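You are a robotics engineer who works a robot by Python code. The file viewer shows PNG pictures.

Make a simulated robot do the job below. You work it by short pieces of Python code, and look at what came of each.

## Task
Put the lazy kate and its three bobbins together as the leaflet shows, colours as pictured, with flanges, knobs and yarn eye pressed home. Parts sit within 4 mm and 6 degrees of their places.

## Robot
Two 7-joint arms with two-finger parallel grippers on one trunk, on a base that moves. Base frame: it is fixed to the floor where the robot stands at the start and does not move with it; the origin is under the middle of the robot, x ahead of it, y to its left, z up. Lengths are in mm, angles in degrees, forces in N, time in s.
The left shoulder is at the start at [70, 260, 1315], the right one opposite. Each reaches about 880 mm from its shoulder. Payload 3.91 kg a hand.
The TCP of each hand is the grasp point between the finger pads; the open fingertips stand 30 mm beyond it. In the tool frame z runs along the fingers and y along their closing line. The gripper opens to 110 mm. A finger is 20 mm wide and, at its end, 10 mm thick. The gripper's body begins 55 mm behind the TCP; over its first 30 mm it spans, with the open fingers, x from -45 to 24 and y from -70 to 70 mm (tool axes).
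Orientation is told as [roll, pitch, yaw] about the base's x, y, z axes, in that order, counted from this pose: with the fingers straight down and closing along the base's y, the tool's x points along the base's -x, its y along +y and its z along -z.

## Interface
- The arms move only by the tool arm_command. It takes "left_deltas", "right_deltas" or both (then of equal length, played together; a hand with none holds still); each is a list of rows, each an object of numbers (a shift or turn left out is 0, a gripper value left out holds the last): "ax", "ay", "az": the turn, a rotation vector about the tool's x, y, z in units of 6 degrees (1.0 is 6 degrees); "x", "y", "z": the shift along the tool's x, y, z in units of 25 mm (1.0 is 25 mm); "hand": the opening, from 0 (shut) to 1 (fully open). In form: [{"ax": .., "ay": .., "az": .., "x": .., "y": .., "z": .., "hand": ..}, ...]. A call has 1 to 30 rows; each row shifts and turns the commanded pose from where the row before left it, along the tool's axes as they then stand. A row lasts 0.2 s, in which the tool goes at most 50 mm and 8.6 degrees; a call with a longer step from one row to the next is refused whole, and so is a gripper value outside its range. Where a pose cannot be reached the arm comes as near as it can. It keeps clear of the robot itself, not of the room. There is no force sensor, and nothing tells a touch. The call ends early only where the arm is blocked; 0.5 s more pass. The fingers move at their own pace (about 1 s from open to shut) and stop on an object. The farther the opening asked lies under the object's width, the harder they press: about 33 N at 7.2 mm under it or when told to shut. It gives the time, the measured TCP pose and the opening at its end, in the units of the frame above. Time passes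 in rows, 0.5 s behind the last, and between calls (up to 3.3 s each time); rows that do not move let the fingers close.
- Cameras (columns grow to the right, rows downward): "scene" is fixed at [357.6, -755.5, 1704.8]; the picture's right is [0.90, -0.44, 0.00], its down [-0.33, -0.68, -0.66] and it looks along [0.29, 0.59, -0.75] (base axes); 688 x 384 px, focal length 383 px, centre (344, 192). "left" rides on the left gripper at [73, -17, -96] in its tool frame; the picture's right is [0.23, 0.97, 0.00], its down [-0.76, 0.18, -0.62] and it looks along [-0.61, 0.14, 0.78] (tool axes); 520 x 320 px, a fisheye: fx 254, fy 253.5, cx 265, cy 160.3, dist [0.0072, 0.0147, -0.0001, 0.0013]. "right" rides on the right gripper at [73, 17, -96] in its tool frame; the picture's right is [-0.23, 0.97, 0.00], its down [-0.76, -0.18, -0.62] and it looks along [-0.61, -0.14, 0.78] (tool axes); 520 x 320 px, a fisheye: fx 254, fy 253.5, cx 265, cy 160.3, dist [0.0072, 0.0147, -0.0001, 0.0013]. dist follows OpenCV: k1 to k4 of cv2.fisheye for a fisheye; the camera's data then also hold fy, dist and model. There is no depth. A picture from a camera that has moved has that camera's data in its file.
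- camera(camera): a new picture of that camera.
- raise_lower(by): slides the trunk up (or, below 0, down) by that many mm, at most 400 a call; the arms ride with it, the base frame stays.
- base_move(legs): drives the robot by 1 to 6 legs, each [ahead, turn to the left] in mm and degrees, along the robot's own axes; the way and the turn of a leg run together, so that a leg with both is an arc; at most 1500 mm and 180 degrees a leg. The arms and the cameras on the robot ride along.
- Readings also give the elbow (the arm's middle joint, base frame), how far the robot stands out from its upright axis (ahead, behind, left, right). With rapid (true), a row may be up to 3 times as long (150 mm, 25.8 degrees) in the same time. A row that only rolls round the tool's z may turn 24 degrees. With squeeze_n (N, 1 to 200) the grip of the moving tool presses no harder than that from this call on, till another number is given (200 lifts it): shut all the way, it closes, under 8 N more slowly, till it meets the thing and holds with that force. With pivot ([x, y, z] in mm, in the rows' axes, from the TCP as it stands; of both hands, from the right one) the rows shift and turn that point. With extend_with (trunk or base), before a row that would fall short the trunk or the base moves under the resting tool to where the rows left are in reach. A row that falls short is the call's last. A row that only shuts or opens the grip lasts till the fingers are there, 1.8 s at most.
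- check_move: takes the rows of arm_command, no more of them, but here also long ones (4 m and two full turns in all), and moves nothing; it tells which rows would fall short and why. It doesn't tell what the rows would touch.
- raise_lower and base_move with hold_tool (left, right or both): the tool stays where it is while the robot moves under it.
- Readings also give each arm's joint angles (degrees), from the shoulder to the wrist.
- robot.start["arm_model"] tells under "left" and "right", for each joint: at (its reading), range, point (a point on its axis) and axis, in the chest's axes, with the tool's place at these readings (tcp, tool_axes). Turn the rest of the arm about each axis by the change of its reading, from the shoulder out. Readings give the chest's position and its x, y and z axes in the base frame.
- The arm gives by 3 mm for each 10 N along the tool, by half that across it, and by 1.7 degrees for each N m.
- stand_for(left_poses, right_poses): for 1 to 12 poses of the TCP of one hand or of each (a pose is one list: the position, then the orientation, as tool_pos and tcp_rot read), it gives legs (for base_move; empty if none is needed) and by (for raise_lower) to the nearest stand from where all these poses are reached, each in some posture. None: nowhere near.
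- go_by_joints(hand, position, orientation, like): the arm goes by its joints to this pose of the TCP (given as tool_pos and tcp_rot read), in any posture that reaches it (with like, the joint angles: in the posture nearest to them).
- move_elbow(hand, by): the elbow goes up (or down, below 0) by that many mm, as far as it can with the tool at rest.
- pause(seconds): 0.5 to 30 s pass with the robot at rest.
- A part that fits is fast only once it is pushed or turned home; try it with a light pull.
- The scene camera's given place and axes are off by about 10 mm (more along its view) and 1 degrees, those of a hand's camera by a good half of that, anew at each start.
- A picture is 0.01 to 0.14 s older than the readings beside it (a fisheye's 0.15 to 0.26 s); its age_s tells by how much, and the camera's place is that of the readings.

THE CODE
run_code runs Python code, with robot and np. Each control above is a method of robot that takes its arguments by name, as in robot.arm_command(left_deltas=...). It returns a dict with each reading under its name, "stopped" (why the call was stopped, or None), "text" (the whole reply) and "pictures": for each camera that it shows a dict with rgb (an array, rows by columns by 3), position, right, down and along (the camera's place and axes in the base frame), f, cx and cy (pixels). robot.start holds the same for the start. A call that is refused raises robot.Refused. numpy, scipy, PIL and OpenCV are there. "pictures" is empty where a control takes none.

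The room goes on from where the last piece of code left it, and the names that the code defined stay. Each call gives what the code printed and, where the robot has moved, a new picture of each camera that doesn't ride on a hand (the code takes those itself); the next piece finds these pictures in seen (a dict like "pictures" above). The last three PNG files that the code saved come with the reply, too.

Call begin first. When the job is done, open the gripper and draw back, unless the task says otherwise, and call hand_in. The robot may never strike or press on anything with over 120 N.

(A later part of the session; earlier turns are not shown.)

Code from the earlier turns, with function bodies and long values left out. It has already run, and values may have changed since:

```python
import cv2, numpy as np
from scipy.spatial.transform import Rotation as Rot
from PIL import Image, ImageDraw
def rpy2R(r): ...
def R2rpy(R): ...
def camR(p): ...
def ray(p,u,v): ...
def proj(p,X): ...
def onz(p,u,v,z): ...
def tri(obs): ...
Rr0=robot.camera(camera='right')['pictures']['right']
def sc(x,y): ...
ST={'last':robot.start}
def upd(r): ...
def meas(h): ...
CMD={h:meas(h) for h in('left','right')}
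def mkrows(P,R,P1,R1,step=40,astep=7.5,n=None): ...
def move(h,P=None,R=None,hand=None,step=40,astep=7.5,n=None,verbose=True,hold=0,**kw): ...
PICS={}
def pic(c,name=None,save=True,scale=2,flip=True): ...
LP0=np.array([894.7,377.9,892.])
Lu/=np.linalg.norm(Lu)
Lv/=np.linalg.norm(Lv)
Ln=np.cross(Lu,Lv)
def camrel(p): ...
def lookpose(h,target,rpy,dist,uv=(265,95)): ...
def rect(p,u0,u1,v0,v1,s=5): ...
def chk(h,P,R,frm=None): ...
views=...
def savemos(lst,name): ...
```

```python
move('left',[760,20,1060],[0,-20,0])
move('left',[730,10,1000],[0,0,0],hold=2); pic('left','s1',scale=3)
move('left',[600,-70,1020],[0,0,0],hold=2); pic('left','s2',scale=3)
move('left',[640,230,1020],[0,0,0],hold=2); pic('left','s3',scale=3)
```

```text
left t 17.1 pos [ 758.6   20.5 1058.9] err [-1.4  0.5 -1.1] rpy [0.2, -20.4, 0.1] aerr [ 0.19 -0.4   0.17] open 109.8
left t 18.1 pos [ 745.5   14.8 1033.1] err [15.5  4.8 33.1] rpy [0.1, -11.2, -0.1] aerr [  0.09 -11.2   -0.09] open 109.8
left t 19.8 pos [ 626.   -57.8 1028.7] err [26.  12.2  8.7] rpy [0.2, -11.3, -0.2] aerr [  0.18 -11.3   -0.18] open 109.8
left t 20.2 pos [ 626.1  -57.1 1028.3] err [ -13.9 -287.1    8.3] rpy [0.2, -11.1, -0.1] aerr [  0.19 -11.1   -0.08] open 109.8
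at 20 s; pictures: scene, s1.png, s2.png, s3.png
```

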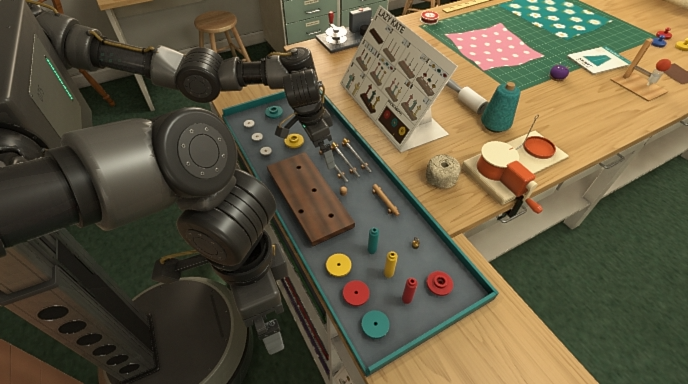

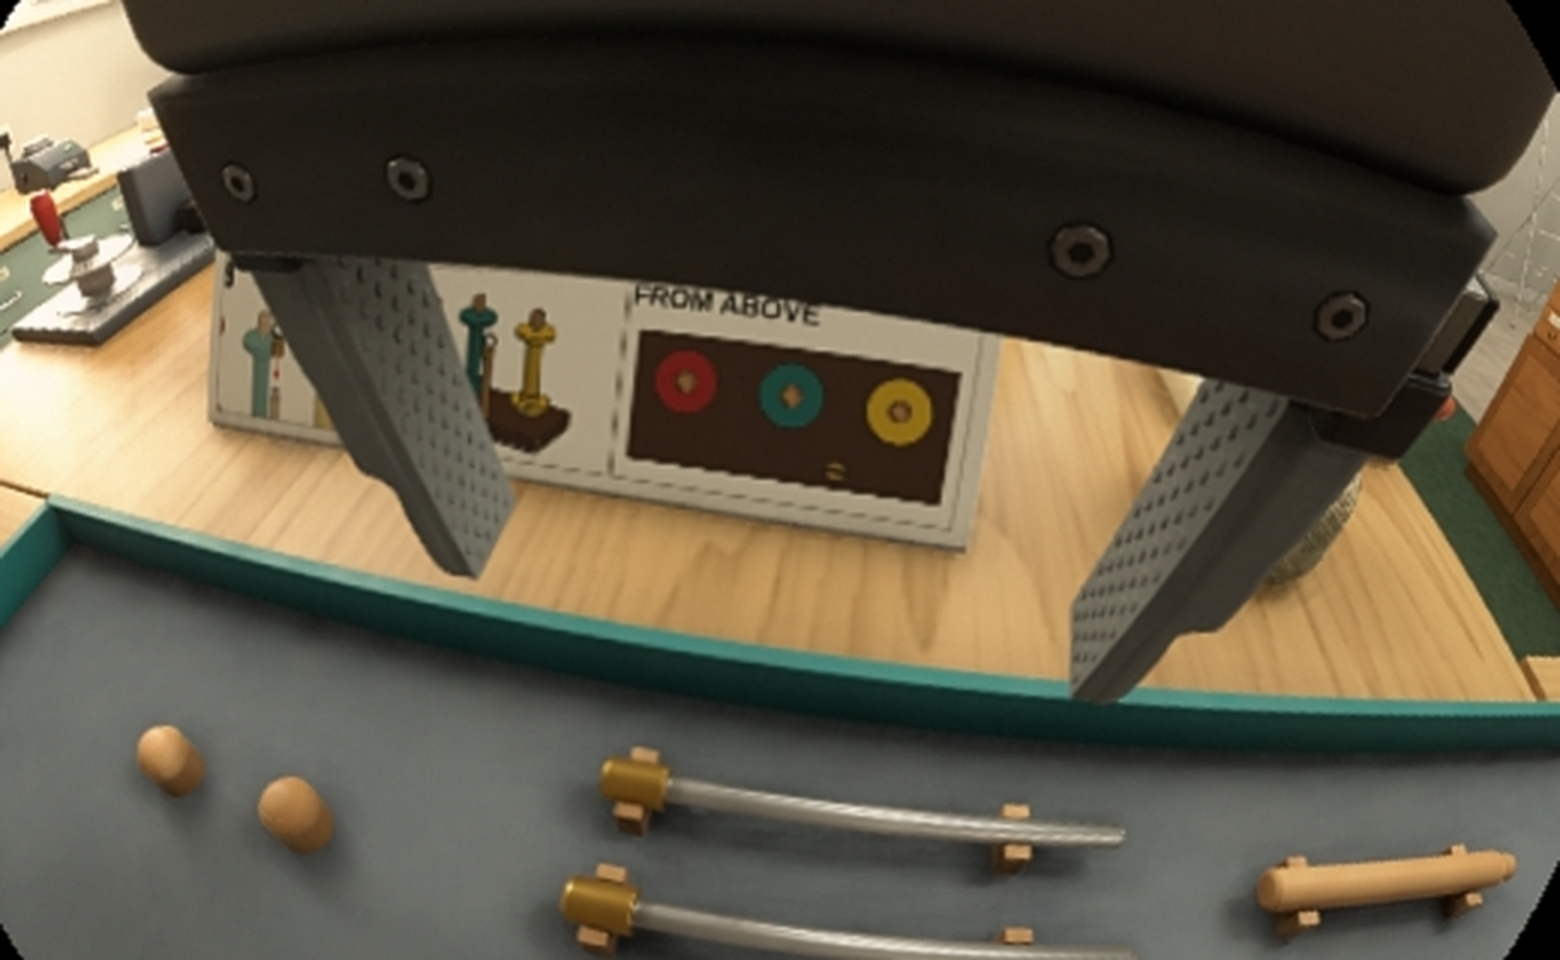

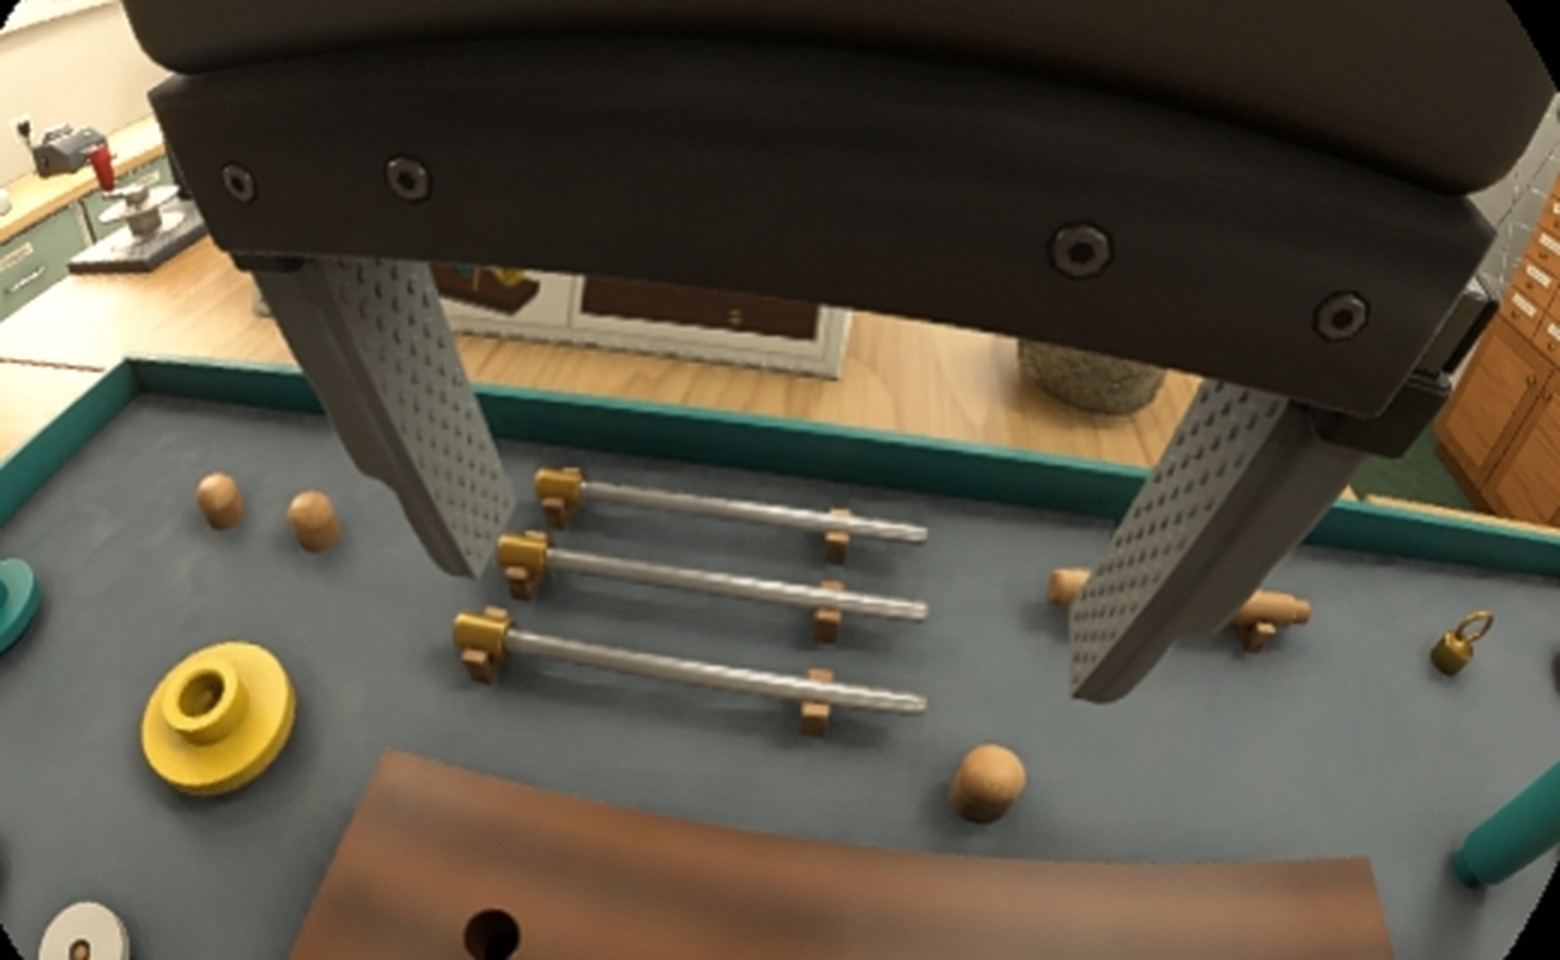

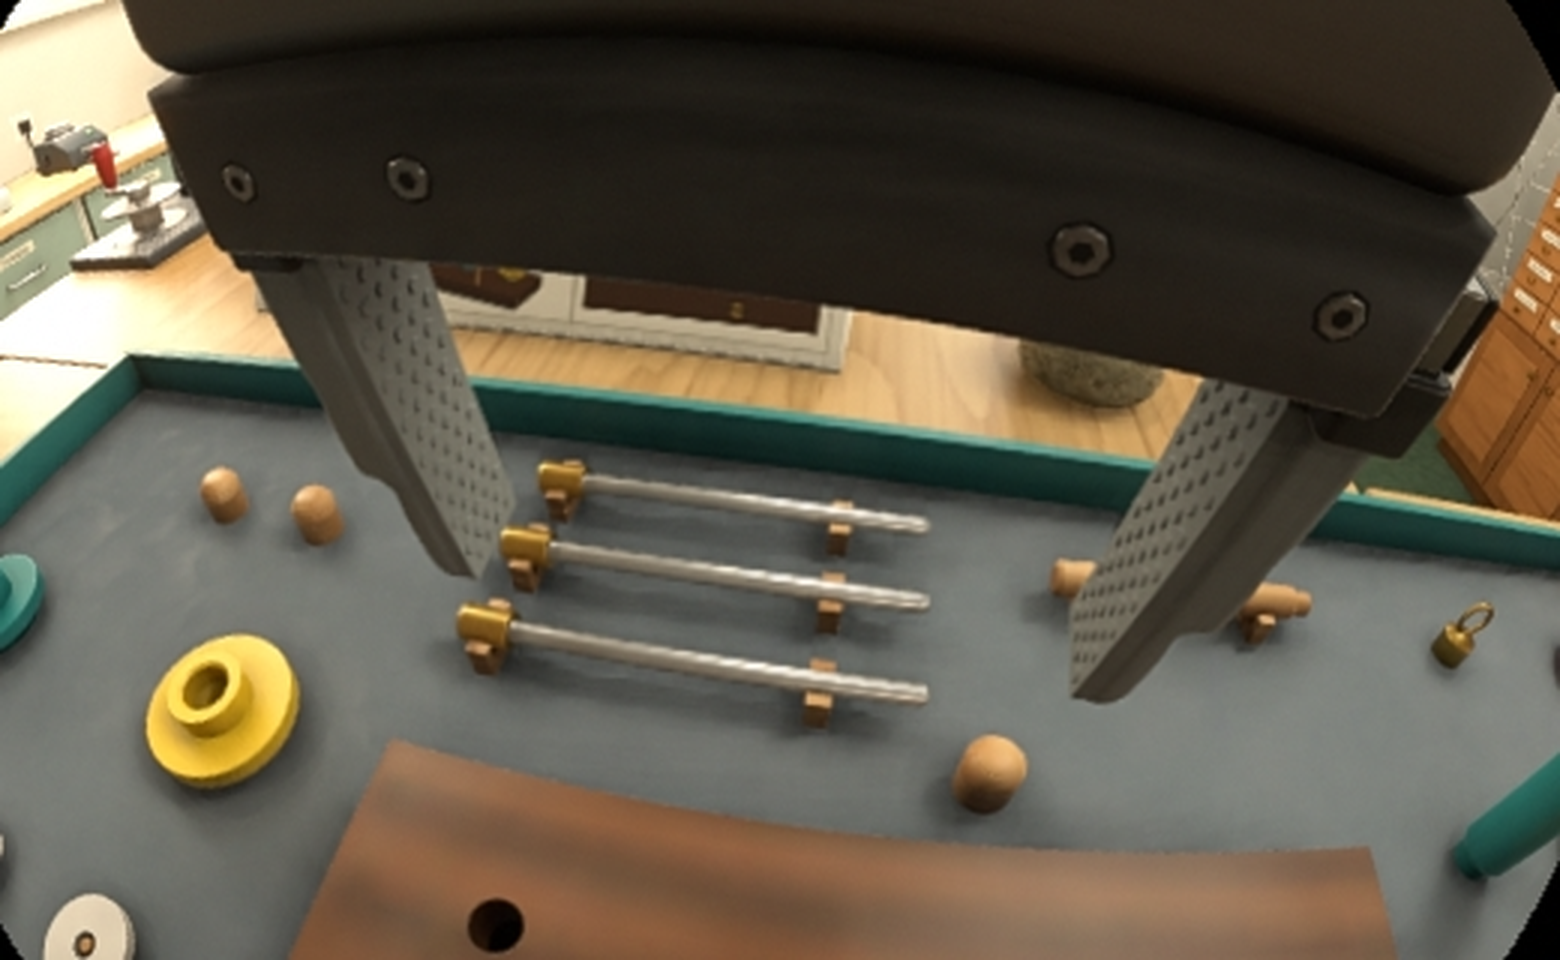

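```python
r=upd(robot.arm_command(left_deltas=[dict(x=0.)]))
print(r['text']); print(r.keys())
CMD['left']=meas('left')
print(chk('left',[640,230,1020],[0,0,0]))
print(chk('left',[620,-50,1050],[0,0,0]))
```

```text
t: 20.4
left_tool_pos: [626.4, -56.7, 1028.2]
left_tcp_rot: [0.2, -11.1, -0.1]
left_opening: 109.8
left_joint angles: [65.4, -22.3, -9.5, 33.4, -83.3, -95.1, 106.9]
left_elbow: [399.2, 112.6, 1198.1]
right_tool_pos: [352.0, -505.9, 1219.8]
right_tcp_rot: [0.1, -0.1, 0.0]
right_opening: 110.0
right_joint angles: [-4.1, 127.4, 2.6, 122.2, -66.1, 29.6, 130.9]
right_elbow: [115.7, -559.4, 1544.8]
left joints allow a turn about the tool's z of: [280.0, 0.0]
trunk travel left (down, up): [-825.0, 115.0]
robot x, y, heading: [-1.4, 2.3, -0.0]
stands out: [666.0, 284.0, 334.0, 643.0]
chest position: [0.3, -0.7, 1316.1]
chest axes: [[1.0, 0.0, -0.0003], [0.0, 1.0, 0.0001], [0.0003, -0.0001, 1.0]]
dict_keys(['stopped', 'text', 't', 'left_tool_pos', 'left_tcp_rot', 'left_opening', 'left_joint angles', 'left_elbow', 'right_tool_pos', 'right_tcp_rot', 'right_opening', 'right_joint angles', 'right_elbow', "left joints allow a turn about the tool's z of", 'trunk travel left (down, up)', 'robot x, y, heading', 'stands out', 'chest position', 'chest axes', 'pictures'])
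left hand would fall short: row 1, 2, 3, 4, 5 (row 1: the arm would meet the robot's body; short by 57.0 mm and 2.0 degrees; another posture of the arm reaches the last pose; with extend_with the robot looks for a place from which the rows are in reach)
every row is in reach
at 20 s; pictures: scene
```

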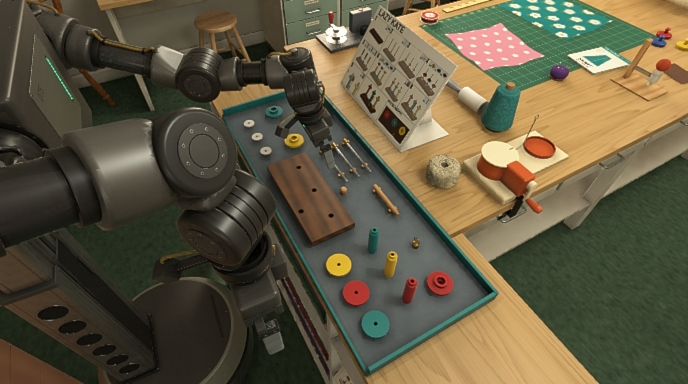

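```python
from scipy.optimize import least_squares
AM=robot.start['arm_model']
def fk(h,q,chest=np.array([0,0,1315.4]),full=False):
    m=AM[h]; R=np.eye(3); t=np.zeros(3); pts=[]
    for i in range(7):
        a=np.array(m['axis'][i]); a=a/np.linalg.norm(a); p=np.array(m['point'][i])
        pts.append(R@p+t+chest)
        Ri=Rot.from_rotvec(a*np.radians(q[i]-m['at'][i])).as_matrix()
        t=t+R@(p-Ri@p); R=R@Ri
    P=R@np.array(m['tcp'])+t+chest; Rt=R@np.array(m['tool_axes']).T
    return (P,Rt,pts) if full else (P,Rt)
print(fk('left',r['left_joint angles']),meas('left'))
def margin(h,q):
    rg=np.array(AM[h]['range']); return np.minimum(q-rg[:,0],rg[:,1]-q)
def ik(h,P,R,q0,chest=np.array([0,0,1315.4]),w=0.3):
    R=rpy2R(R) if np.shape(R)==(3,) else R
    rg=np.array(AM[h]['range']); mid=rg.mean(1); half=(rg[:,1]-rg[:,0])/2
    def f(q):
        p,Rr=fk(h,q,chest)
        return np.r_[p-P,200*Rot.from_matrix(Rr@R.T).as_rotvec(),w*10*((q-mid)/half)**4]
    s=least_squares(f,np.clip(q0,rg[:,0]+.1,rg[:,1]-.1),bounds=(rg[:,0],rg[:,1]),max_nfev=80)
    return s.x,np.linalg.norm(s.fun[:6])
def iks(h,P,R,n=14,chest=np.array([0,0,1315.4])):
    rg=np.array(AM[h]['range']); rs=np.random.RandomState(0); out=[]
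    for i in range(n):
        q,e=ik(h,np.array(P,float),R,rs.uniform(rg[:,0],rg[:,1]),chest)
        if e<2 and not any(np.abs(q-o).max()<15 for o in out): out.append(q)
    return out
import time
t0=time.time()
for h,P,R in [('left',[600,0,1000],[0,0,0]),('left',[600,0,1000],[0,0,-45]),('left',[700,0,950],[45,0,0]),('right',[600,-200,1000],[0,0,0]),('right',[600,-100,1000],[0,0,45])]:
    print(h,P,R)
    for q in iks(h,P,R): print('  ',q.round(0),margin(h,q).min().round(0),fk(h,q,full=True)[2][3].round(0))
print(time.time()-t0)
```

```text
(array([ 625.77,  -56.99, 1026.85]), array([[-0.98,  0.  ,  0.19],
       [ 0.  ,  1.  ,  0.  ],
       [-0.19,  0.  , -0.98]])) (array([ 626.4,  -56.7, 1028.2]), array([[-0.98,  0.  ,  0.19],
       [ 0.  ,  1.  ,  0.  ],
       [-0.19,  0.  , -0.98]]))
left [600, 0, 1000] [0, 0, 0]
left [600, 0, 1000] [0, 0, -45]
left [700, 0, 950] [45, 0, 0]
right [600, -200, 1000] [0, 0, 0]
right [600, -100, 1000] [0, 0, 45]
   [  97.    5. -119.   71.  -65.   16.  113.] 19.0 [ 448. -265. 1349.]
7.333810806274414
at 20 s; pictures: none, as the robot has not moved
```

```python
AMn={h:dict(a=np.array(AM[h]['axis'])/np.linalg.norm(AM[h]['axis'],axis=1)[:,None],p=np.array(AM[h]['point']),at=np.array(AM[h]['at']),rg=np.array(AM[h]['range']),tcp=np.array(AM[h]['tcp']),T=np.array(AM[h]['tool_axes']).T) for h in AM}
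def rotm(a,th):
    K=np.array([[0,-a[2],a[1]],[a[2],0,-a[0]],[-a[1],a[0],0]]); return np.eye(3)+np.sin(th)*K+(1-np.cos(th))*K@K
def fkj(h,q,chest):
    m=AMn[h]; R=np.eye(3); t=np.zeros(3); pts=[];ax=[]
    for i in range(7):
        pts.append(R@m['p'][i]+t+chest); ax.append(R@m['a'][i])
        Ri=rotm(m['a'][i],np.radians(q[i]-m['at'][i])); t=t+R@(m['p'][i]-Ri@m['p'][i]); R=R@Ri
    P=R@m['tcp']+t+chest; pts=np.array(pts);ax=np.array(ax)
    return P,R@m['T'],np.vstack([np.cross(ax,P-pts).T,200*ax.T]),pts
CH=np.array([0,0,1315.4])
def ik(h,P,R,q0,chest=None,it=60):
    chest=CH if chest is None else chest
    R=rpy2R(R) if np.shape(R)==(3,) else R
    rg=AMn[h]['rg']; q=np.clip(np.array(q0,float),rg[:,0],rg[:,1])
    for k in range(it):
        p,Rr,J,_=fkj(h,q,chest)
        e=np.r_[P-p,200*Rot.from_matrix(R@Rr.T).as_rotvec()]
        g=(np.exp(-(q-rg[:,0])/15)-np.exp(-(rg[:,1]-q)/15))*0.25*(k<it-6)
        Jp=J.T@np.linalg.inv(J@J.T+100*np.eye(6))
        dq=Jp@e+(np.eye(7)-Jp@J)@g
        dq*=min(1,0.4/np.abs(dq).max())
        q=np.clip(q+np.degrees(dq),rg[:,0],rg[:,1])
    return q,np.linalg.norm(e)
def iks(h,P,R,n=14,chest=None):
    rg=AMn[h]['rg']; rs=np.random.RandomState(0); out=[]
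    for i in range(n):
        q,e=ik(h,np.array(P,float),R,rs.uniform(rg[:,0],rg[:,1]),chest)
        if e<1 and not any(np.abs(q-o).max()<20 for o in out): out.append(q)
    return sorted(out,key=lambda q:-margin(h,q).min())
t0=time.time()
for dz in(0,-120):
  c=CH+[0,0,dz]
  for h,P,R in [('left',[600,0,1000],[0,0,0]),('left',[600,0,1000],[0,0,-45]),('left',[700,0,950],[45,0,0]),('right',[600,-200,1000],[0,0,0]),('right',[600,-100,1000],[0,0,45])]:
    print(dz,h,P,R)
    for q in iks(h,P,R,chest=c): print('  ',q.round(0),margin(h,q).min().round(0),fkj(h,q,c)[3][3].round(0))
print(time.time()-t0)
```

```text
0 left [600, 0, 1000] [0, 0, 0]
0 left [600, 0, 1000] [0, 0, -45]
   [  97.  -11. -123.   56.  -64.   24.  116.] 12.0 [ 436.  164. 1341.]
0 left [700, 0, 950] [45, 0, 0]
0 right [600, -200, 1000] [0, 0, 0]
0 right [600, -100, 1000] [0, 0, 45]
   [  98.    4. -121.   72.  -63.   17.  114.] 21.0 [ 447. -263. 1355.]
-120 left [600, 0, 1000] [0, 0, 0]
-120 left [600, 0, 1000] [0, 0, -45]
-120 left [700, 0, 950] [45, 0, 0]
-120 right [600, -200, 1000] [0, 0, 0]
   [ 113.   17. -122.   82.  -68.   25.  153.] 16.0 [ 416. -348. 1325.]
-120 right [600, -100, 1000] [0, 0, 45]
7.8157758712768555
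at 20 s; pictures: none, as the robot has not moved
```

```python
def ik(h,P,R,q0,chest=None,it=50):
    chest=CH if chest is None else chest
    R=rpy2R(R) if np.shape(R)==(3,) else R
    rg=AMn[h]['rg']; q=np.clip(np.array(q0,float),rg[:,0],rg[:,1])
    for k in range(it):
        p,Rr,J,_=fkj(h,q,chest)
        e=np.r_[P-p,200*Rot.from_matrix(R@Rr.T).as_rotvec()]
        g=(np.exp(-(q-rg[:,0])/12)-np.exp(-(rg[:,1]-q)/12))*0.15*(k<it-8)
        for rep in range(3):
            Jp=J.T@np.linalg.inv(J@J.T+30*np.eye(6))
            dq=Jp@e+(np.eye(7)-Jp@J)@g
            bad=((q<=rg[:,0]+1e-6)&(dq<0))|((q>=rg[:,1]-1e-6)&(dq>0)); bad[6]=False
            if not bad.any(): break
            J=J.copy();J[:,bad]=0; g[bad]=0
        dq*=min(1,0.4/np.abs(dq).max())
        q=q+np.degrees(dq); q7=(q[6]+180)%360-180
        q=np.clip(q,rg[:,0],rg[:,1]); q[6]=q7
    return q,np.linalg.norm(e)
def iks(h,P,R,n=10,chest=None):
    rg=AMn[h]['rg']; rs=np.random.RandomState(0); out=[]
    seeds=[[110,20,-120,70,-65,20,120],[-4,127,2,122,-66,30,130],[65,10,-10,50,-60,-90,100],[60,40,-70,70,-60,-50,100]]+[rs.uniform(rg[:,0],rg[:,1]) for i in range(n)]
    for s in seeds:
        q,e=ik(h,np.array(P,float),R,s,chest)
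        if e<1 and not any(np.abs(q-o).max()<20 for o in out): out.append(q)
    return sorted(out,key=lambda q:-margin(h,q).min())
t0=time.time()
for dz in(0,100):
  c=CH+[0,0,dz]
  for h,P,R in [('left',[600,0,1000],[0,0,0]),('left',[600,0,1000],[0,0,-45]),('left',[600,200,930],[0,0,0]),('left',[700,0,950],[45,0,90]),('left',[700,0,950],[-45,0,90]),('right',[700,0,950],[45,0,90]),('right',[600,-200,1000],[0,0,0]),('right',[600,0,1000],[0,0,45])]:
    print(dz,h,P,R)
    for q in iks(h,P,R,n=6,chest=c): print('  ',q.round(0),margin(h,q).min().round(0),fkj(h,q,c)[3][3].round(0))
print(time.time()-t0)
```

```text
0 left [600, 0, 1000] [0, 0, 0]
   [  94.  -10. -116.   53.  -70.   19.  156.] 13.0 [ 438.  166. 1327.]
0 left [600, 0, 1000] [0, 0, -45]
   [  97.  -11. -123.   56.  -64.   24.  116.] 12.0 [ 436.  164. 1342.]
0 left [600, 200, 930] [0, 0, 0]
   [  89.   17. -117.   71.  -64.    7.  146.] 20.0 [ 440.  343. 1294.]
   [  34.   -5.   -2.   80.   -7. -114.   11.] 1.0 [ 307.  227. 1021.]
0 left [700, 0, 950] [45, 0, 90]
0 left [700, 0, 950] [-45, 0, 90]
   [  74.   -0.  -97.   62.  -46.  -48. -134.] 23.0 [ 433.  229. 1210.]
   [ 45.  -2. -53.  68.   4. -70. 139.] 21.0 [ 349.  222. 1061.]
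   [ 38. -12. -40.  65.  32. -64. 100.] 11.0 [ 315.  163. 1042.]
0 right [700, 0, 950] [45, 0, 90]
0 right [600, -200, 1000] [0, 0, 0]
   [  98.   18. -119.   78.  -66.   13.  151.] 18.0 [ 437. -351. 1352.]
0 right [600, 0, 1000] [0, 0, 45]
   [  97.  -11. -123.   56.  -64.   24.  116.] 12.0 [ 436. -164. 1342.]
100 left [600, 0, 1000] [0, 0, 0]
   [  81.  -14. -118.   37.  -67.   15.  147.] 9.0 [ 423.  139. 1346.]
   [ 50. -16.  -8.  40. -64. -94.  82.] 7.0 [ 368.  150. 1208.]
   [  40.  -18.  -23.   58.   13. -101.   16.] 5.0 [ 322.  134. 1162.]
   [  43.  -19.  -29.   52.   41. -100.   -7.] 4.0 [ 329.  121. 1176.]
100 left [600, 0, 1000] [0, 0, -45]
   [  83.  -15. -124.   41.  -63.   19.  107.] 8.0 [ 425.  140. 1354.]
   [  77.  -15. -102.   28.  -75.    1.   89.] 8.0 [ 416.  132. 1327.]
   [ 51. -16.  -9.  38. -66. -93.  39.] 7.0 [ 371.  151. 1212.]
   [  40.  -18.  -22.   58.   10. -101.  -27.] 5.0 [ 322.  135. 1161.]
   [  43.  -19.  -29.   52.   42. -100.  -52.] 4.0 [ 330.  120. 1177.]
100 left [600, 200, 930] [0, 0, 0]
   [  76.   13. -114.   55.  -60.    3.  136.] 24.0 [ 431.  316. 1312.]
   [ 37.  -2.   5.  55. -59. -95.  56.] 20.0 [ 324.  253. 1134.]
   [ 67.  14. -87.  48. -73. -15. 122.] 11.0 [ 415.  322. 1270.]
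   [ 45. -15.   5.  42.  81. -76. -73.] 3.0 [ 351.  166. 1178.]
   [  81.  -23.  129.   60.   48.   12. -135.] 0.0 [ 421.  136. 1340.]
100 left [700, 0, 950] [45, 0, 90]
100 left [700, 0, 950] [-45, 0, 90]
   [  66.   -5. -106.   46.  -29.  -41. -143.] 18.0 [ 407.  196. 1254.]
   [ 42.  -6. -57.  50.   9. -53. 140.] 17.0 [ 334.  195. 1150.]
   [ 37. -13. -39.  47.  23. -47. 111.] 10.0 [ 306.  154. 1138.]
100 right [700, 0, 950] [45, 0, 90]
100 right [600, -200, 1000] [0, 0, 0]
   [  85.   16. -116.   67.  -63.    6.  144.] 21.0 [ 439. -338. 1369.]
   [  34.   -7.    8.   75.  -31. -111.   27.] 4.0 [ 306. -215. 1121.]
100 right [600, 0, 1000] [0, 0, 45]
   [  83.  -15. -124.   41.  -63.   19.  107.] 8.0 [ 425. -140. 1354.]
   [  77.  -15. -102.   28.  -75.    1.   89.] 8.0 [ 416. -133. 1327.]
   [ 51. -16.  -9.  38. -66. -93.  39.] 7.0 [ 371. -151. 1212.]
   [  40.  -18.  -22.   58.   10. -101.  -26.] 5.0 [ 322. -135. 1161.]
   [  43.  -19.  -29.   52.   42. -100.  -52.] 4.0 [ 330. -120. 1177.]
7.603226900100708
at 20 s; pictures: none, as the robot has not moved
```

```python
class Miss(Exception): pass
def move(h,P=None,R=None,hand=None,step=40,astep=7.5,n=None,verbose=True,hold=1,tol=6,check=True,**kw):
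    P0,Rc=CMD[h]
    P1=P0.copy() if P is None else np.array(P,float)
    R1=Rc if R is None else (rpy2R(R) if np.shape(R)==(3,) else np.array(R))
    rows=mkrows(P0,Rc,P1,R1,step,astep,n)
    if check and (np.linalg.norm(P1-P0)>15 or R is not None):
        c=robot.check_move(**{h+'_deltas':rows if len(rows)<=30 else mkrows(P0,Rc,P1,R1,n=30)})['text'].split('\n')[0]
        if not c.startswith('every'): raise Miss(c)
    if hand is not None: rows[0]['hand']=float(np.clip(hand/110,0,1))
    rows+= [dict(x=0.)]*hold
    for i in range(0,len(rows),30):
        r=upd(robot.arm_command(**{h+'_deltas':rows[i:i+30]},**kw))
        if r['stopped'] or 'short' in r['text']: break
    Pm,Rm=meas(h)
    ae=np.degrees(Rot.from_matrix(Rm@R1.T).as_rotvec())
    if verbose: print(h,'t',r['t'],'pos',Pm,'err',Pm-P1,'aerr',ae,'open',r[h+'_opening'],'q',np.round(r[h+'_joint angles']).astype(int))
    if r['stopped'] or 'short' in r['text']:
        CMD[h]=(Pm,Rm); raise Miss(str(r['stopped'])+r['text'])
    CMD[h]=(P1,R1)
    if np.linalg.norm(Pm-P1)>tol: raise Miss('off by %s'%(Pm-P1))
    return r
def chest(): return np.array(ST['last']['chest position'],float)
def goj(h,P,R,like=None):
    Rm=rpy2R(R) if np.shape(R)==(3,) else np.array(R)
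    kw={} if like is None else dict(like=[float(x) for x in like])
    r=upd(robot.go_by_joints(hand=h,position=[float(x) for x in P],orientation=[float(x) for x in R2rpy(Rm)],**kw))
    Pm,Rr=meas(h); print(h,'goj',r['stopped'],Pm,r[h+'_tcp_rot'],np.round(r[h+'_joint angles']))
    CMD[h]=(np.array(P,float),Rm) if np.linalg.norm(Pm-P)<6 else (Pm,Rr)
    if r['stopped']: raise Miss(r['text'])
    return r
print('tripod',onz(Rr0,177/2,325/2,30))
print('table front', onz(Rr0,258/2,301/2,890), onz(Rr0,800/2,155/2,890))
print(chk('left',[620,-50,1130],[0,-11,0]))
print(iks('left',[560,200,1130],[0,0,0],n=0))
```

```text
tripod [  984.96 -2060.67    30.  ]
table front [ 509.44 -863.05  890.  ] [ 471.01 -271.9   890.  ]
left hand would fall short: row 1, 2 (row 1: the arm would meet the robot's body; short by 51.0 mm and 0.0 degrees; another posture of the arm reaches the last pose; with extend_with the robot looks for a place from which the rows are in reach)
[array([ 116.02,   21.29, -120.49,   94.15,  -67.9 ,   22.62,  160.76])]
at 20 s; pictures: scene
```

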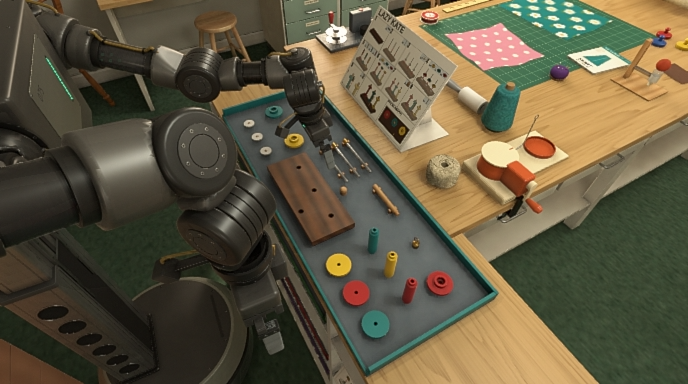

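```python
def trunk(by,**kw):
    r=upd(robot.raise_lower(by=by,**kw))
    for h in CMD: CMD[h]=meas(h)
    print('chest',r['chest position'],r['stopped'],r['trunk travel left (down, up)']); return r
trunk(100)
q=iks('left',[560,200,1170],[0,0,0],n=0,chest=chest())[0]; print(q)
goj('left',[560,200,1170],[0,0,0],q)
```

```text
chest [0.2, -0.2, 1414.3] None [-925.0, 15.0]
[ 108.17   21.99 -118.78   93.47  -67.3    15.5   160.31]
left goj None [ 559.7  199.2 1170. ] [-0.1, 0.1, 0.2] [ 106.   23. -115.   93.  -70.   14.  159.]
at 26 s; pictures: scene
```

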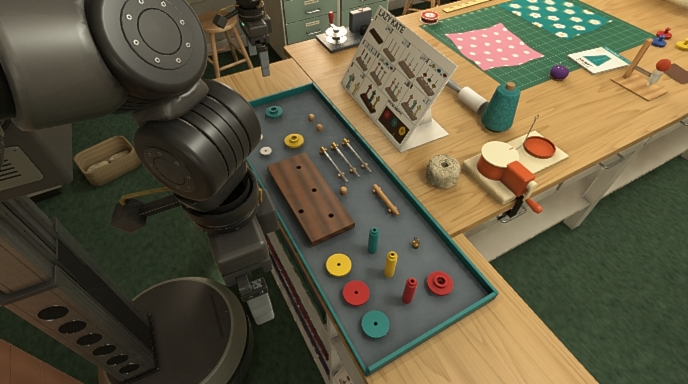

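```python
trunk(-80)
q=iks('right',[520,-330,1170],[0,0,0],n=0,chest=chest())[0]; print(q)
q0=np.array(ST['last']['right_joint angles'])
for s in np.linspace(0,1,6):
    P,R,J,pts=fkj('right',q0+(q-q0)*s,chest()); print(P,pts[3],pts[5])
goj('right',[520,-330,1170],[0,0,0],q)
pic('right','r_a',scale=3);
```

```text
chest [-0.5, -0.1, 1335.3] None [-845.0, 95.0]
[ 124.44   38.5  -127.65  104.11  -69.42   21.99  150.77]
[ 349.97 -505.6  1241.61] [ 115.94 -559.45 1564.3 ] [ 350.   -505.61 1431.61]
[ 325.79 -528.74 1172.91] [  52.76 -620.55 1453.7 ] [ 304.83 -583.18 1353.73]
[ 360.59 -464.17 1100.93] [  91.1  -639.14 1342.86] [ 340.75 -564.96 1260.77]
[ 417.77 -366.4  1077.83] [ 198.43 -615.85 1304.37] [ 422.57 -480.07 1230.  ]
[ 467.66 -306.94 1098.34] [ 302.76 -558.09 1365.19] [ 489.51 -385.08 1270.14]
[ 520. -330. 1170.] [ 336.85 -476.46 1495.94] [ 520. -330. 1360.]
right goj None [ 519.6 -330.  1168.9] [-0.1, 0.1, -0.1] [ 125.   38. -129.  104.  -68.   22.  151.]
at 32 s; pictures: scene, r_a.png
```

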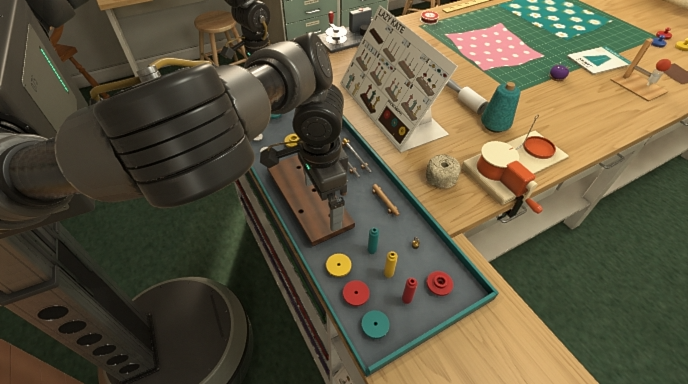

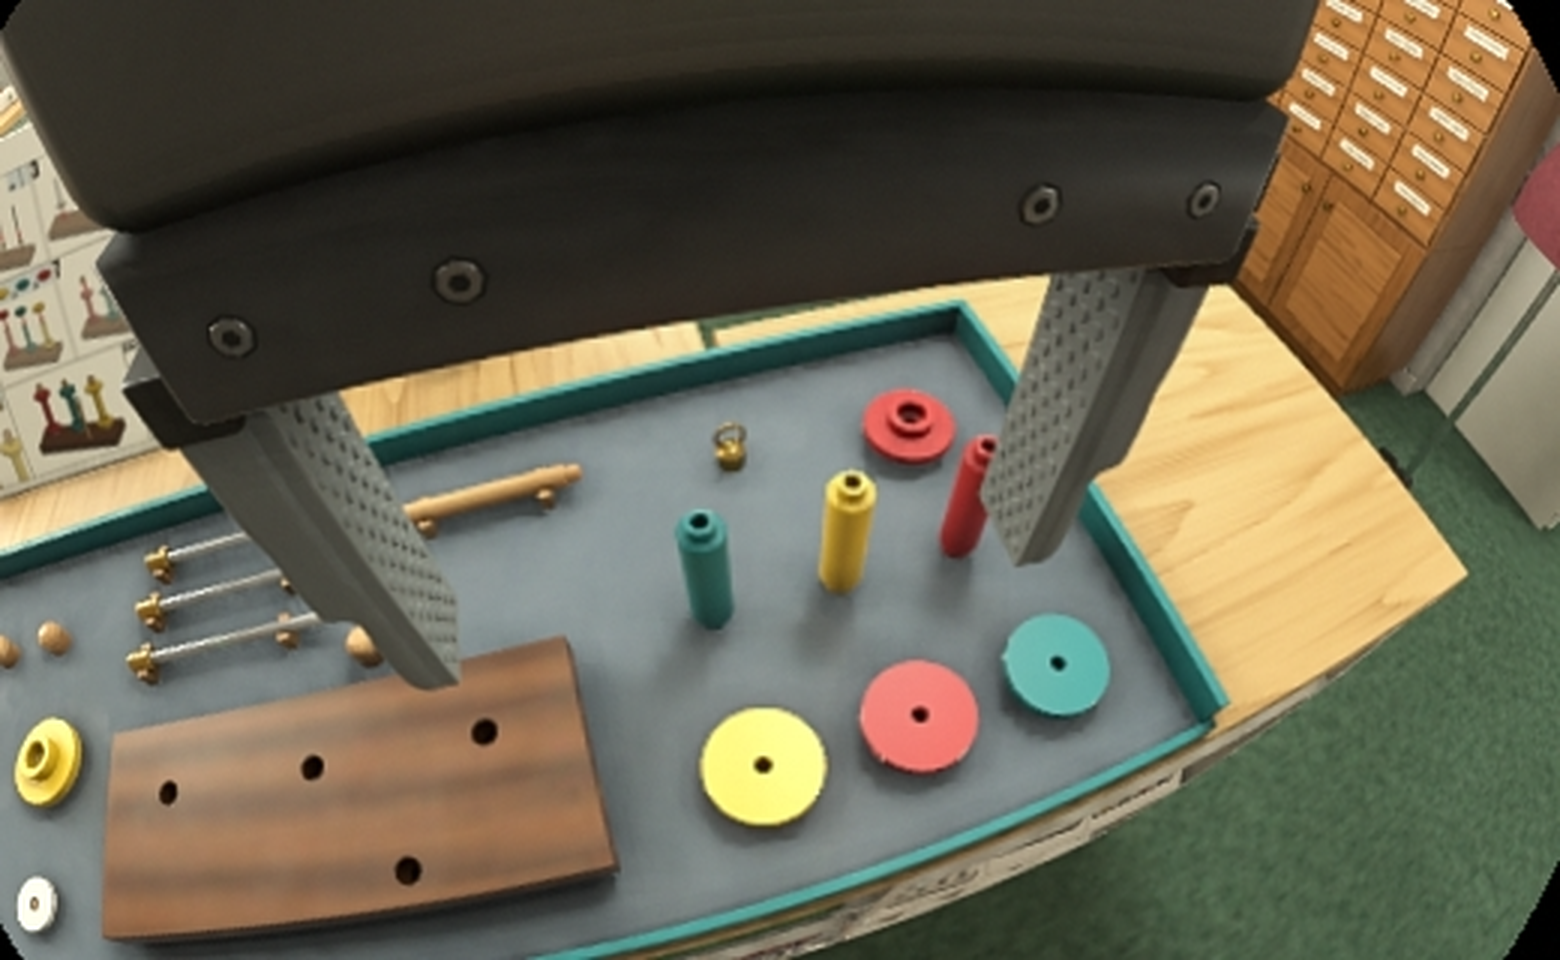

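```python
keys=[('left',[580,0,950],[0,0,0]),('left',[580,-92,950],[0,0,-30]),('left',[580,-184,950],[0,0,-30]),('left',[580,-184,1110],[0,0,-30]),
('right',[580,0,950],[0,0,30]),('right',[580,0,1110],[0,0,30]),('right',[580,-184,1110],[0,0,0]),('left',[510,290,930],[0,0,0]),('left',[600,295,930],[0,0,0]),('left',[720,250,930],[0,0,0]),
('right',[745,-440,930],[0,0,0]),('right',[555,-490,930],[0,0,0]),('right',[745,-310,930],[0,0,0]),('right',[760,10,935],[0,-35,90]),('right',[580,0,1000],[0,-55,30]),('right',[580,-184,1000],[0,-55,30]),('left',[760,10,935],[0,35,-90]),('left',[760,10,935],[0,0,-90])]
for c in ([0,0,1335],[80,-90,1335],[110,-90,1335]):
    print(c)
    for h,P,R in keys:
        q,e=ik(h,np.array(P,float),R,[110,20,-120,70,-65,20,120],np.array(c,float))
        print('  ',h,P,R,q.round(0),margin(h,q).min().round(0),round(e,1))
```

```text
[0, 0, 1335]
   left [580, 0, 950] [0, 0, 0] [  85.   -9. -112.   53.  -70.    9.  154.] 14.0 0.0
   left [580, -92, 950] [0, 0, -30] [  93.  -23. -142.   54.  -45.   36.  149.] 0.0 55.6
   left [580, -184, 950] [0, 0, -30] [  92.  -23. -133.   56.  -44.   28.  152.] 0.0 105.6
   left [580, -184, 1110] [0, 0, -30] [ 114.  -23. -133.   65.  -46.   53.  159.] 0.0 121.3
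   right [580, 0, 950] [0, 0, 30] [  88.  -10. -120.   56.  -64.   14.  129.] 13.0 0.0
   right [580, 0, 1110] [0, 0, 30] [ 109.   -8. -121.   69.  -64.   29.  139.] 15.0 0.0
   right [580, -184, 1110] [0, 0, 0] [ 110.   18. -120.   87.  -67.   20.  158.] 14.0 0.0
   left [510, 290, 930] [0, 0, 0] [  87.   36. -116.   96.  -63.   -5.  149.] 21.0 0.0
   left [600, 295, 930] [0, 0, 0] [  87.   27. -118.   70.  -62.    7.  136.] 22.0 0.0
   left [720, 250, 930] [0, 0, 0] [  85.    3. -147.   31.  -42.   44.  143.] 0.0 28.6
   right [745, -440, 930] [0, 0, 0] [  86.   18. -147.   31.  -32.   47.  135.] 0.0 72.8
   right [555, -490, 930] [0, 0, 0] [  87.   47. -118.   68.  -61.    9.  114.] 23.0 0.0
   right [745, -310, 930] [0, 0, 0] [  86.    8. -147.   31.  -37.   46.  142.] 0.0 54.1
   right [760, 10, 935] [0, -35, 90] [  72.  -12. -144.    2.   -0.   65.   89.] 0.0 65.2
   right [580, 0, 1000] [0, -55, 30] [  75.   20. -108.  104.  -15.  -54.  106.] 39.0 0.0
   right [580, -184, 1000] [0, -55, 30] [  72.   48. -106.  112.   -4.  -38.   88.] 32.0 0.0
   left [760, 10, 935] [0, 35, -90] [  77.  -23. -147.   12.  -84.   47.   50.] 0.0 214.5
   left [760, 10, 935] [0, 0, -90] [  87.  -14. -147.   32.  -25.   52.   89.] 0.0 124.9
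[80, -90, 1335]
   left [580, 0, 950] [0, 0, 0] [  85.   11. -107.   91.  -72.   -5.  170.] 2.0 0.0
   left [580, -92, 950] [0, 0, -30] [  89.   -4. -116.   81.  -64.    3.  146.] 19.0 0.0
   left [580, -184, 950] [0, 0, -30] [  86.  -19. -115.   61.  -68.    8.  142.] 4.0 0.0
   left [580, -184, 1110] [0, 0, -30] [ 109.  -17. -113.   74.  -67.   25.  152.] 6.0 0.0
   right [580, 0, 950] [0, 0, 30] [  86.  -18. -115.   62.  -68.    8.  142.] 5.0 0.0
   right [580, 0, 1110] [0, 0, 30] [ 109.  -16. -113.   75.  -67.   25.  153.] 7.0 0.0
   right [580, -184, 1110] [0, 0, 0] [ 106.   13. -106.  102.  -74.   13.  178.] -6.0 0.0
   left [510, 290, 930] [0, 0, 0] [  87.   54. -118.  110.  -62.  -11.  144.] 22.0 0.0
   left [600, 295, 930] [0, 0, 0] [  88.   45. -117.   89.  -61.   -1.  135.] 23.0 0.0
   left [720, 250, 930] [0, 0, 0] [  86.   23. -120.   52.  -62.   16.  124.] 22.0 0.0
   right [745, -440, 930] [0, 0, 0] [  84.   17. -125.   36.  -62.   25.  117.] 22.0 0.0
   right [555, -490, 930] [0, 0, 0] [  88.   52. -117.   99.  -61.   -6.  136.] 23.0 0.0
   right [745, -310, 930] [0, 0, 0] [  84.    7. -123.   39.  -63.   21.  129.] 21.0 0.0
   right [760, 10, 935] [0, -35, 90] [  78.  -15. -146.   25.    0.   47.   96.] 1.0 22.1
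   right [580, 0, 1000] [0, -55, 30] [  73.    5. -106.  106.  -33.  -69.  126.] 28.0 0.0
   right [580, -184, 1000] [0, -55, 30] [  64.   38. -105.  124.    3.  -60.   81.] 20.0 0.0
   left [760, 10, 935] [0, 35, -90] [  82.  -19. -147.   31.  -77.   28.   56.] 0.0 90.1
   left [760, 10, 935] [0, 0, -90] [  85.  -11. -147.   30.  -47.   42.   62.] 0.0 5.1
[110, -90, 1335]
   left [580, 0, 950] [0, 0, 0] [  83.   12. -105.   98.  -74.   -9.  175.] -3.0 0.0
   left [580, -92, 950] [0, 0, -30] [  89.   -3. -115.   88.  -65.   -0.  152.] 19.0 0.0
   left [580, -184, 950] [0, 0, -30] [  86.  -17. -113.   70.  -68.    4.  148.] 6.0 0.0
   left [580, -184, 1110] [0, 0, -30] [ 109.  -15. -110.   82.  -68.   22.  158.] 8.0 0.0
   right [580, 0, 950] [0, 0, 30] [  86.  -17. -113.   71.  -68.    4.  149.] 6.0 0.0
   right [580, 0, 1110] [0, 0, 30] [ 109.  -15. -110.   82.  -67.   22.  158.] 8.0 0.0
   right [580, -184, 1110] [0, 0, 0] [ 121.    7. -128.  112.  -48.   17. -170.] 2.0 0.0
   left [510, 290, 930] [0, 0, 0] [  86.   57. -118.  116.  -63.  -15.  146.] 21.0 0.0
   left [600, 295, 930] [0, 0, 0] [  88.   48. -117.   97.  -61.   -5.  138.] 23.0 0.0
   left [720, 250, 930] [0, 0, 0] [  87.   29. -118.   65.  -61.   10.  129.] 23.0 0.0
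   right [745, -440, 930] [0, 0, 0] [  86.   25. -120.   54.  -62.   15.  123.] 22.0 0.0
   right [555, -490, 930] [0, 0, 0] [  87.   55. -117.  106.  -62.   -9.  139.] 22.0 0.0
   right [745, -310, 930] [0, 0, 0] [  86.   13. -118.   56.  -63.   12.  136.] 21.0 0.0
   right [760, 10, 935] [0, -35, 90] [  77.  -14. -128.   27.  -25.   41.   72.] 9.0 0.0
   right [580, 0, 1000] [0, -55, 30] [  69.    4. -102.  110.  -41.  -74.  130.] 27.0 0.0
   right [580, -184, 1000] [0, -55, 30] [ 54.  40. -99. 129.  11. -64.  67.] 15.0 0.0
   left [760, 10, 935] [0, 35, -90] [  83.  -19. -147.   36.  -77.   27.   60.] 0.0 66.9
   left [760, 10, 935] [0, 0, -90] [  85.   -6. -127.   38.  -61.   25.   52.] 17.0 0.0
at 32 s; pictures: none, as the robot has not moved
```

```python
def drive(legs,**kw):
    r=upd(robot.base_move(legs=legs,**kw))
    for h in CMD: CMD[h]=meas(h)
    print('base',r['robot x, y, heading'],r['chest position'],r['stopped']); return r
r=drive([[0,-40],[143,0],[0,40]])
print(r['text'])
```

```text
base [107.8, -89.9, 0.1] [108.6, -92.3, 1335.4] None
t: 37.2
left_tool_pos: [668.1, 106.5, 1089.5]
left_tcp_rot: [-0.2, -0.1, -0.2]
left_opening: 109.8
left_joint angles: [106.2, 22.8, -115.2, 92.9, -70.4, 13.9, 159.2]
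left_elbow: [527.8, 291.7, 1425.5]
right_tool_pos: [628.2, -422.7, 1169.0]
right_tcp_rot: [-0.1, 0.2, -0.1]
right_opening: 110.0
right_joint angles: [125.1, 38.1, -128.8, 104.2, -68.6, 22.5, 151.2]
right_elbow: [445.5, -565.2, 1499.5]
trunk travel left (down, up): [-845.0, 95.0]
robot x, y, heading: [107.8, -89.9, 0.1]
stands out: [610.0, 284.0, 458.0, 558.0]
chest position: [108.6, -92.3, 1335.4]
chest axes: [[1.0, -0.0009, -0.0002], [0.0009, 1.0, 0.0007], [0.0002, -0.0007, 1.0]]
at 37 s; pictures: scene
```

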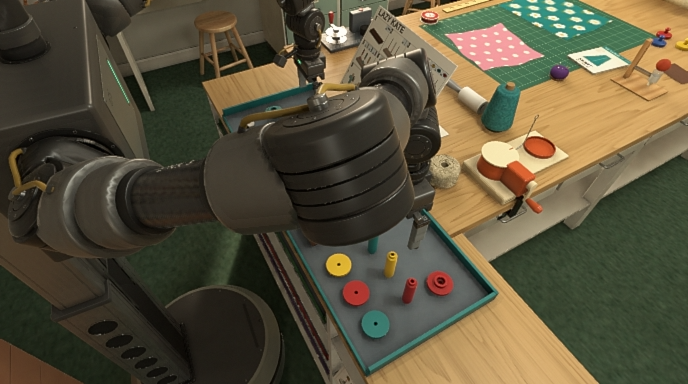

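```python
CAL={'left':[], 'right':[]}
def trymove(h,P,R,**kw):
    try: move(h,P,R,**kw); return True
    except Miss as e: print('MISS',P,R,str(e)[:160]); return False
move('right',[560,-480,1170],[0,0,0],verbose=False)
for P,R in [([590,120,1040],[0,0,0]),([560,0,1030],[0,0,-10]),([570,-60,990],[0,0,-20]),([600,-90,1080],[0,0,-20]),([570,-130,1000],[0,0,-45]),([570,-90,1020],[0,0,-85]),([560,-40,1000],[0,0,-110]),
            ([580,-80,1010],[-20,0,-85]),([580,-60,1010],[0,-25,-70]),([640,-80,1020],[0,-25,-20]),([620,-50,1000],[-20,-15,0]),([600,30,1030],[0,0,10]),([520,60,1060],[0,5,-20])]:
    if trymove('left',P,R,hold=3): CAL['left'].append(pic('left',save=False))
def sheet(ps,name,cols=4,flip=True):
    ims=[p['rgb'][::-1,::-1] if flip else p['rgb'] for p in ps]
    while len(ims)%cols: ims.append(np.zeros_like(ims[0]))
    Image.fromarray(np.vstack([np.hstack(ims[i:i+cols]) for i in range(0,len(ims),cols)])).save(name)
sheet(CAL['left'],'sheet.png')
```

```text
left t 39.7 pos [ 590.7  121.4 1039.6] err [ 0.7  1.4 -0.4] aerr [-0.2 -0.1 -0.2] open 109.8 q [ 102   29 -115  112  -68    2  171]
MISS [560, 0, 1030] [0, 0, -10] left hand would fall short: row 3 (row 3: joint 5, 7 at its end (1 is at the shoulder); short by 11.0 mm and 1.0 degrees; the last pose is in reach with the tru
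left t 41.9 pos [569.5 -60.6 989.7] err [-0.5 -0.6 -0.3] aerr [ 0.19 -0.07  0.3 ] open 109.8 q [  94    2 -114   98  -66    1  166]
left t 43.1 pos [ 600.2  -91.  1079.9] err [ 0.2 -1.  -0.1] aerr [ 0.19 -0.07  0.3 ] open 109.8 q [ 103   -1 -109   92  -71   13  164]
left t 44.6 pos [ 571.2 -129.7  999.7] err [ 1.2  0.3 -0.3] aerr [ 0.28 -0.42  0.  ] open 109.8 q [  97   -9 -116   90  -64    7  143]
left t 46.5 pos [ 571.8  -91.1 1019.3] err [ 1.8 -1.1 -0.7] aerr [ 0.22 -0.18 -0.1 ] open 109.8 q [ 103   -4 -120   98  -58    9  106]
left t 48.0 pos [ 559.7  -39.3 1000.1] err [-0.3  0.7  0.1] aerr [ 0.19 -0.07 -0.  ] open 109.8 q [ 104    1 -126  106  -53    4   82]
left t 49.7 pos [ 581.   -80.7 1009.3] err [ 1.  -0.7 -0.7] aerr [ 0.11 -0.09  0.1 ] open 109.8 q [  99   -4 -123   80  -58   34   91]
left t 51.6 pos [ 580.1  -60.2 1009.6] err [ 0.1 -0.2 -0.4] aerr [-0.06  0.17  0.32] open 109.8 q [  95   18 -116  113  -42  -13  109]
left t 53.6 pos [ 641.   -78.5 1019.4] err [ 1.   1.5 -0.6] aerr [ 0.29  0.   -0.07] open 109.8 q [  95    5 -113  102  -61  -24  165]
left t 55.3 pos [ 619.9  -50.2 1000.3] err [-0.1 -0.2  0.3] aerr [ 0.29 -0.2  -0.32] open 109.8 q [  88   19 -108  106  -51  -20  168]
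MISS [600, 30, 1030] [0, 0, 10] left hand would fall short: row 2, 3, 4 (row 2: joint 5, 7 at its end (1 is at the shoulder); short by 6.0 mm and 2.0 degrees; another posture of the arm reache
left t 57.1 pos [ 522.6   60.5 1061.9] err [2.6 0.5 1.9] aerr [ 0.16  0.15 -0.01] open 109.8 q [ 102   21 -111  122  -71    6  169]
at 57 s; pictures: scene
```

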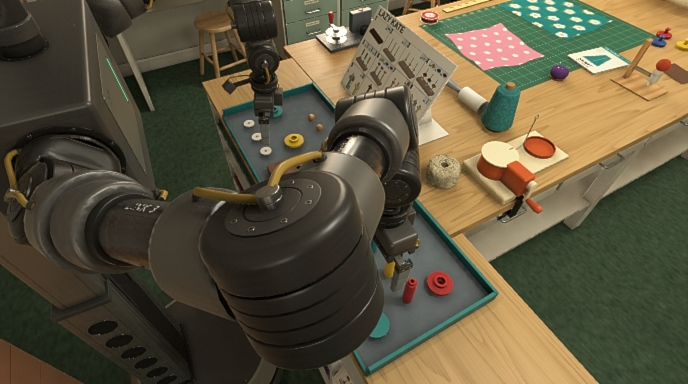

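```python
move('left',[600,230,1100],[0,0,-45])
move('right',[580,-330,1120],[0,0,20])
for P,R in [([560,-240,1070],[0,0,20]),([560,-150,1020],[0,0,25]),([570,-110,990],[0,0,25]),([600,-90,1080],[0,0,25]),([570,-50,1000],[0,0,45]),([570,-90,1020],[0,0,85]),([560,-130,1000],[0,0,110]),
            ([580,-100,1010],[20,0,85]),([580,-110,1020],[0,-25,70]),([640,-100,1020],[0,-25,20]),([620,-120,1000],[20,-15,5]),([560,-100,1040],[0,0,150]),([600,-80,1020],[0,0,180])]:
    if trymove('right',P,R,hold=3): CAL['right'].append(pic('right',save=False))
sheet(CAL['left'],'sheetL.png',3); sheet(CAL['right'],'sheetR.png',3)
```

```text
left t 58.8 pos [ 599.3  229.2 1100. ] err [-0.7 -0.8  0. ] aerr [0.07 0.07 0.1 ] open 109.8 q [ 112   43 -118  111  -72   10  111]
right t 60.4 pos [ 580.3 -329.  1120.5] err [0.3 1.  0.5] aerr [ 0.03 -0.09 -0.2 ] open 110.0 q [ 116   32 -121  118  -66   12  152]
right t 61.7 pos [ 560.4 -239.4 1071.3] err [0.4 0.6 1.3] aerr [ 0.03 -0.09 -0.2 ] open 110.0 q [ 108   19 -118  117  -63    6  166]
right t 63.0 pos [ 560.  -150.1 1020.4] err [ 0.  -0.1  0.4] aerr [-0.08  0.18 -0.2 ] open 110.0 q [ 102    5 -118  107  -61    4  165]
right t 64.1 pos [ 571.5 -110.3  989.9] err [ 1.5 -0.3 -0.1] aerr [-0.08  0.18 -0.2 ] open 110.0 q [  98   -2 -119   97  -60    4  163]
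right t 65.4 pos [ 601.6  -88.8 1080.8] err [1.6 1.2 0.8] aerr [-0.08  0.18 -0.2 ] open 110.0 q [ 106   -3 -114   92  -65   16  160]
right t 66.7 pos [ 570.2  -49.5 1000.4] err [0.2 0.5 0.4] aerr [ 0.    0.14 -0.3 ] open 110.0 q [  99  -11 -120   89  -59    9  145]
right t 68.6 pos [ 571.6  -90.3 1020.5] err [ 1.6 -0.3  0.5] aerr [ 0.   0.  -0.2] open 110.0 q [ 106   -6 -125   98  -52   11  108]
right t 70.1 pos [ 561.1 -129.3  999.9] err [ 1.1  0.7 -0.1] aerr [-0.09 -0.03  0.1 ] open 110.0 q [ 106   -3 -129  104  -48    6   84]
right t 71.8 pos [ 580.9  -98.8 1010. ] err [0.9 1.2 0. ] aerr [-0.  -0.  -0.2] open 110.0 q [ 100   -5 -126   80  -54   36   93]
right t 73.7 pos [ 580.4 -109.1 1020.1] err [0.4 0.9 0.1] aerr [ 0.06 -0.12 -0.24] open 110.0 q [  98   15 -118  112  -40  -13  112]
right t 75.8 pos [ 642.1  -99.5 1021.1] err [2.1 0.5 1.1] aerr [ 0.02 -0.31 -0.04] open 110.0 q [  97    3 -116  102  -58  -23  167]
right t 77.3 pos [ 620.7 -119.5 1001.2] err [0.7 0.5 1.2] aerr [0.1  0.01 0.03] open 110.0 q [  90   17 -110  105  -47  -16  165]
right t 82.0 pos [ 561.  -100.4 1040.7] err [ 1.  -0.4  0.7] aerr [ 0.12 -0.19  0.1 ] open 110.0 q [ 110   -6 -126  103  -49   12   46]
right t 83.5 pos [ 601.1  -79.4 1020.3] err [1.1 0.6 0.3] aerr [-0.2 -0.2 -0.3] open 110.0 q [ 104   -8 -125   89  -54   14    8]
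at 84 s; pictures: scene, sheetL.png, sheetR.png
```

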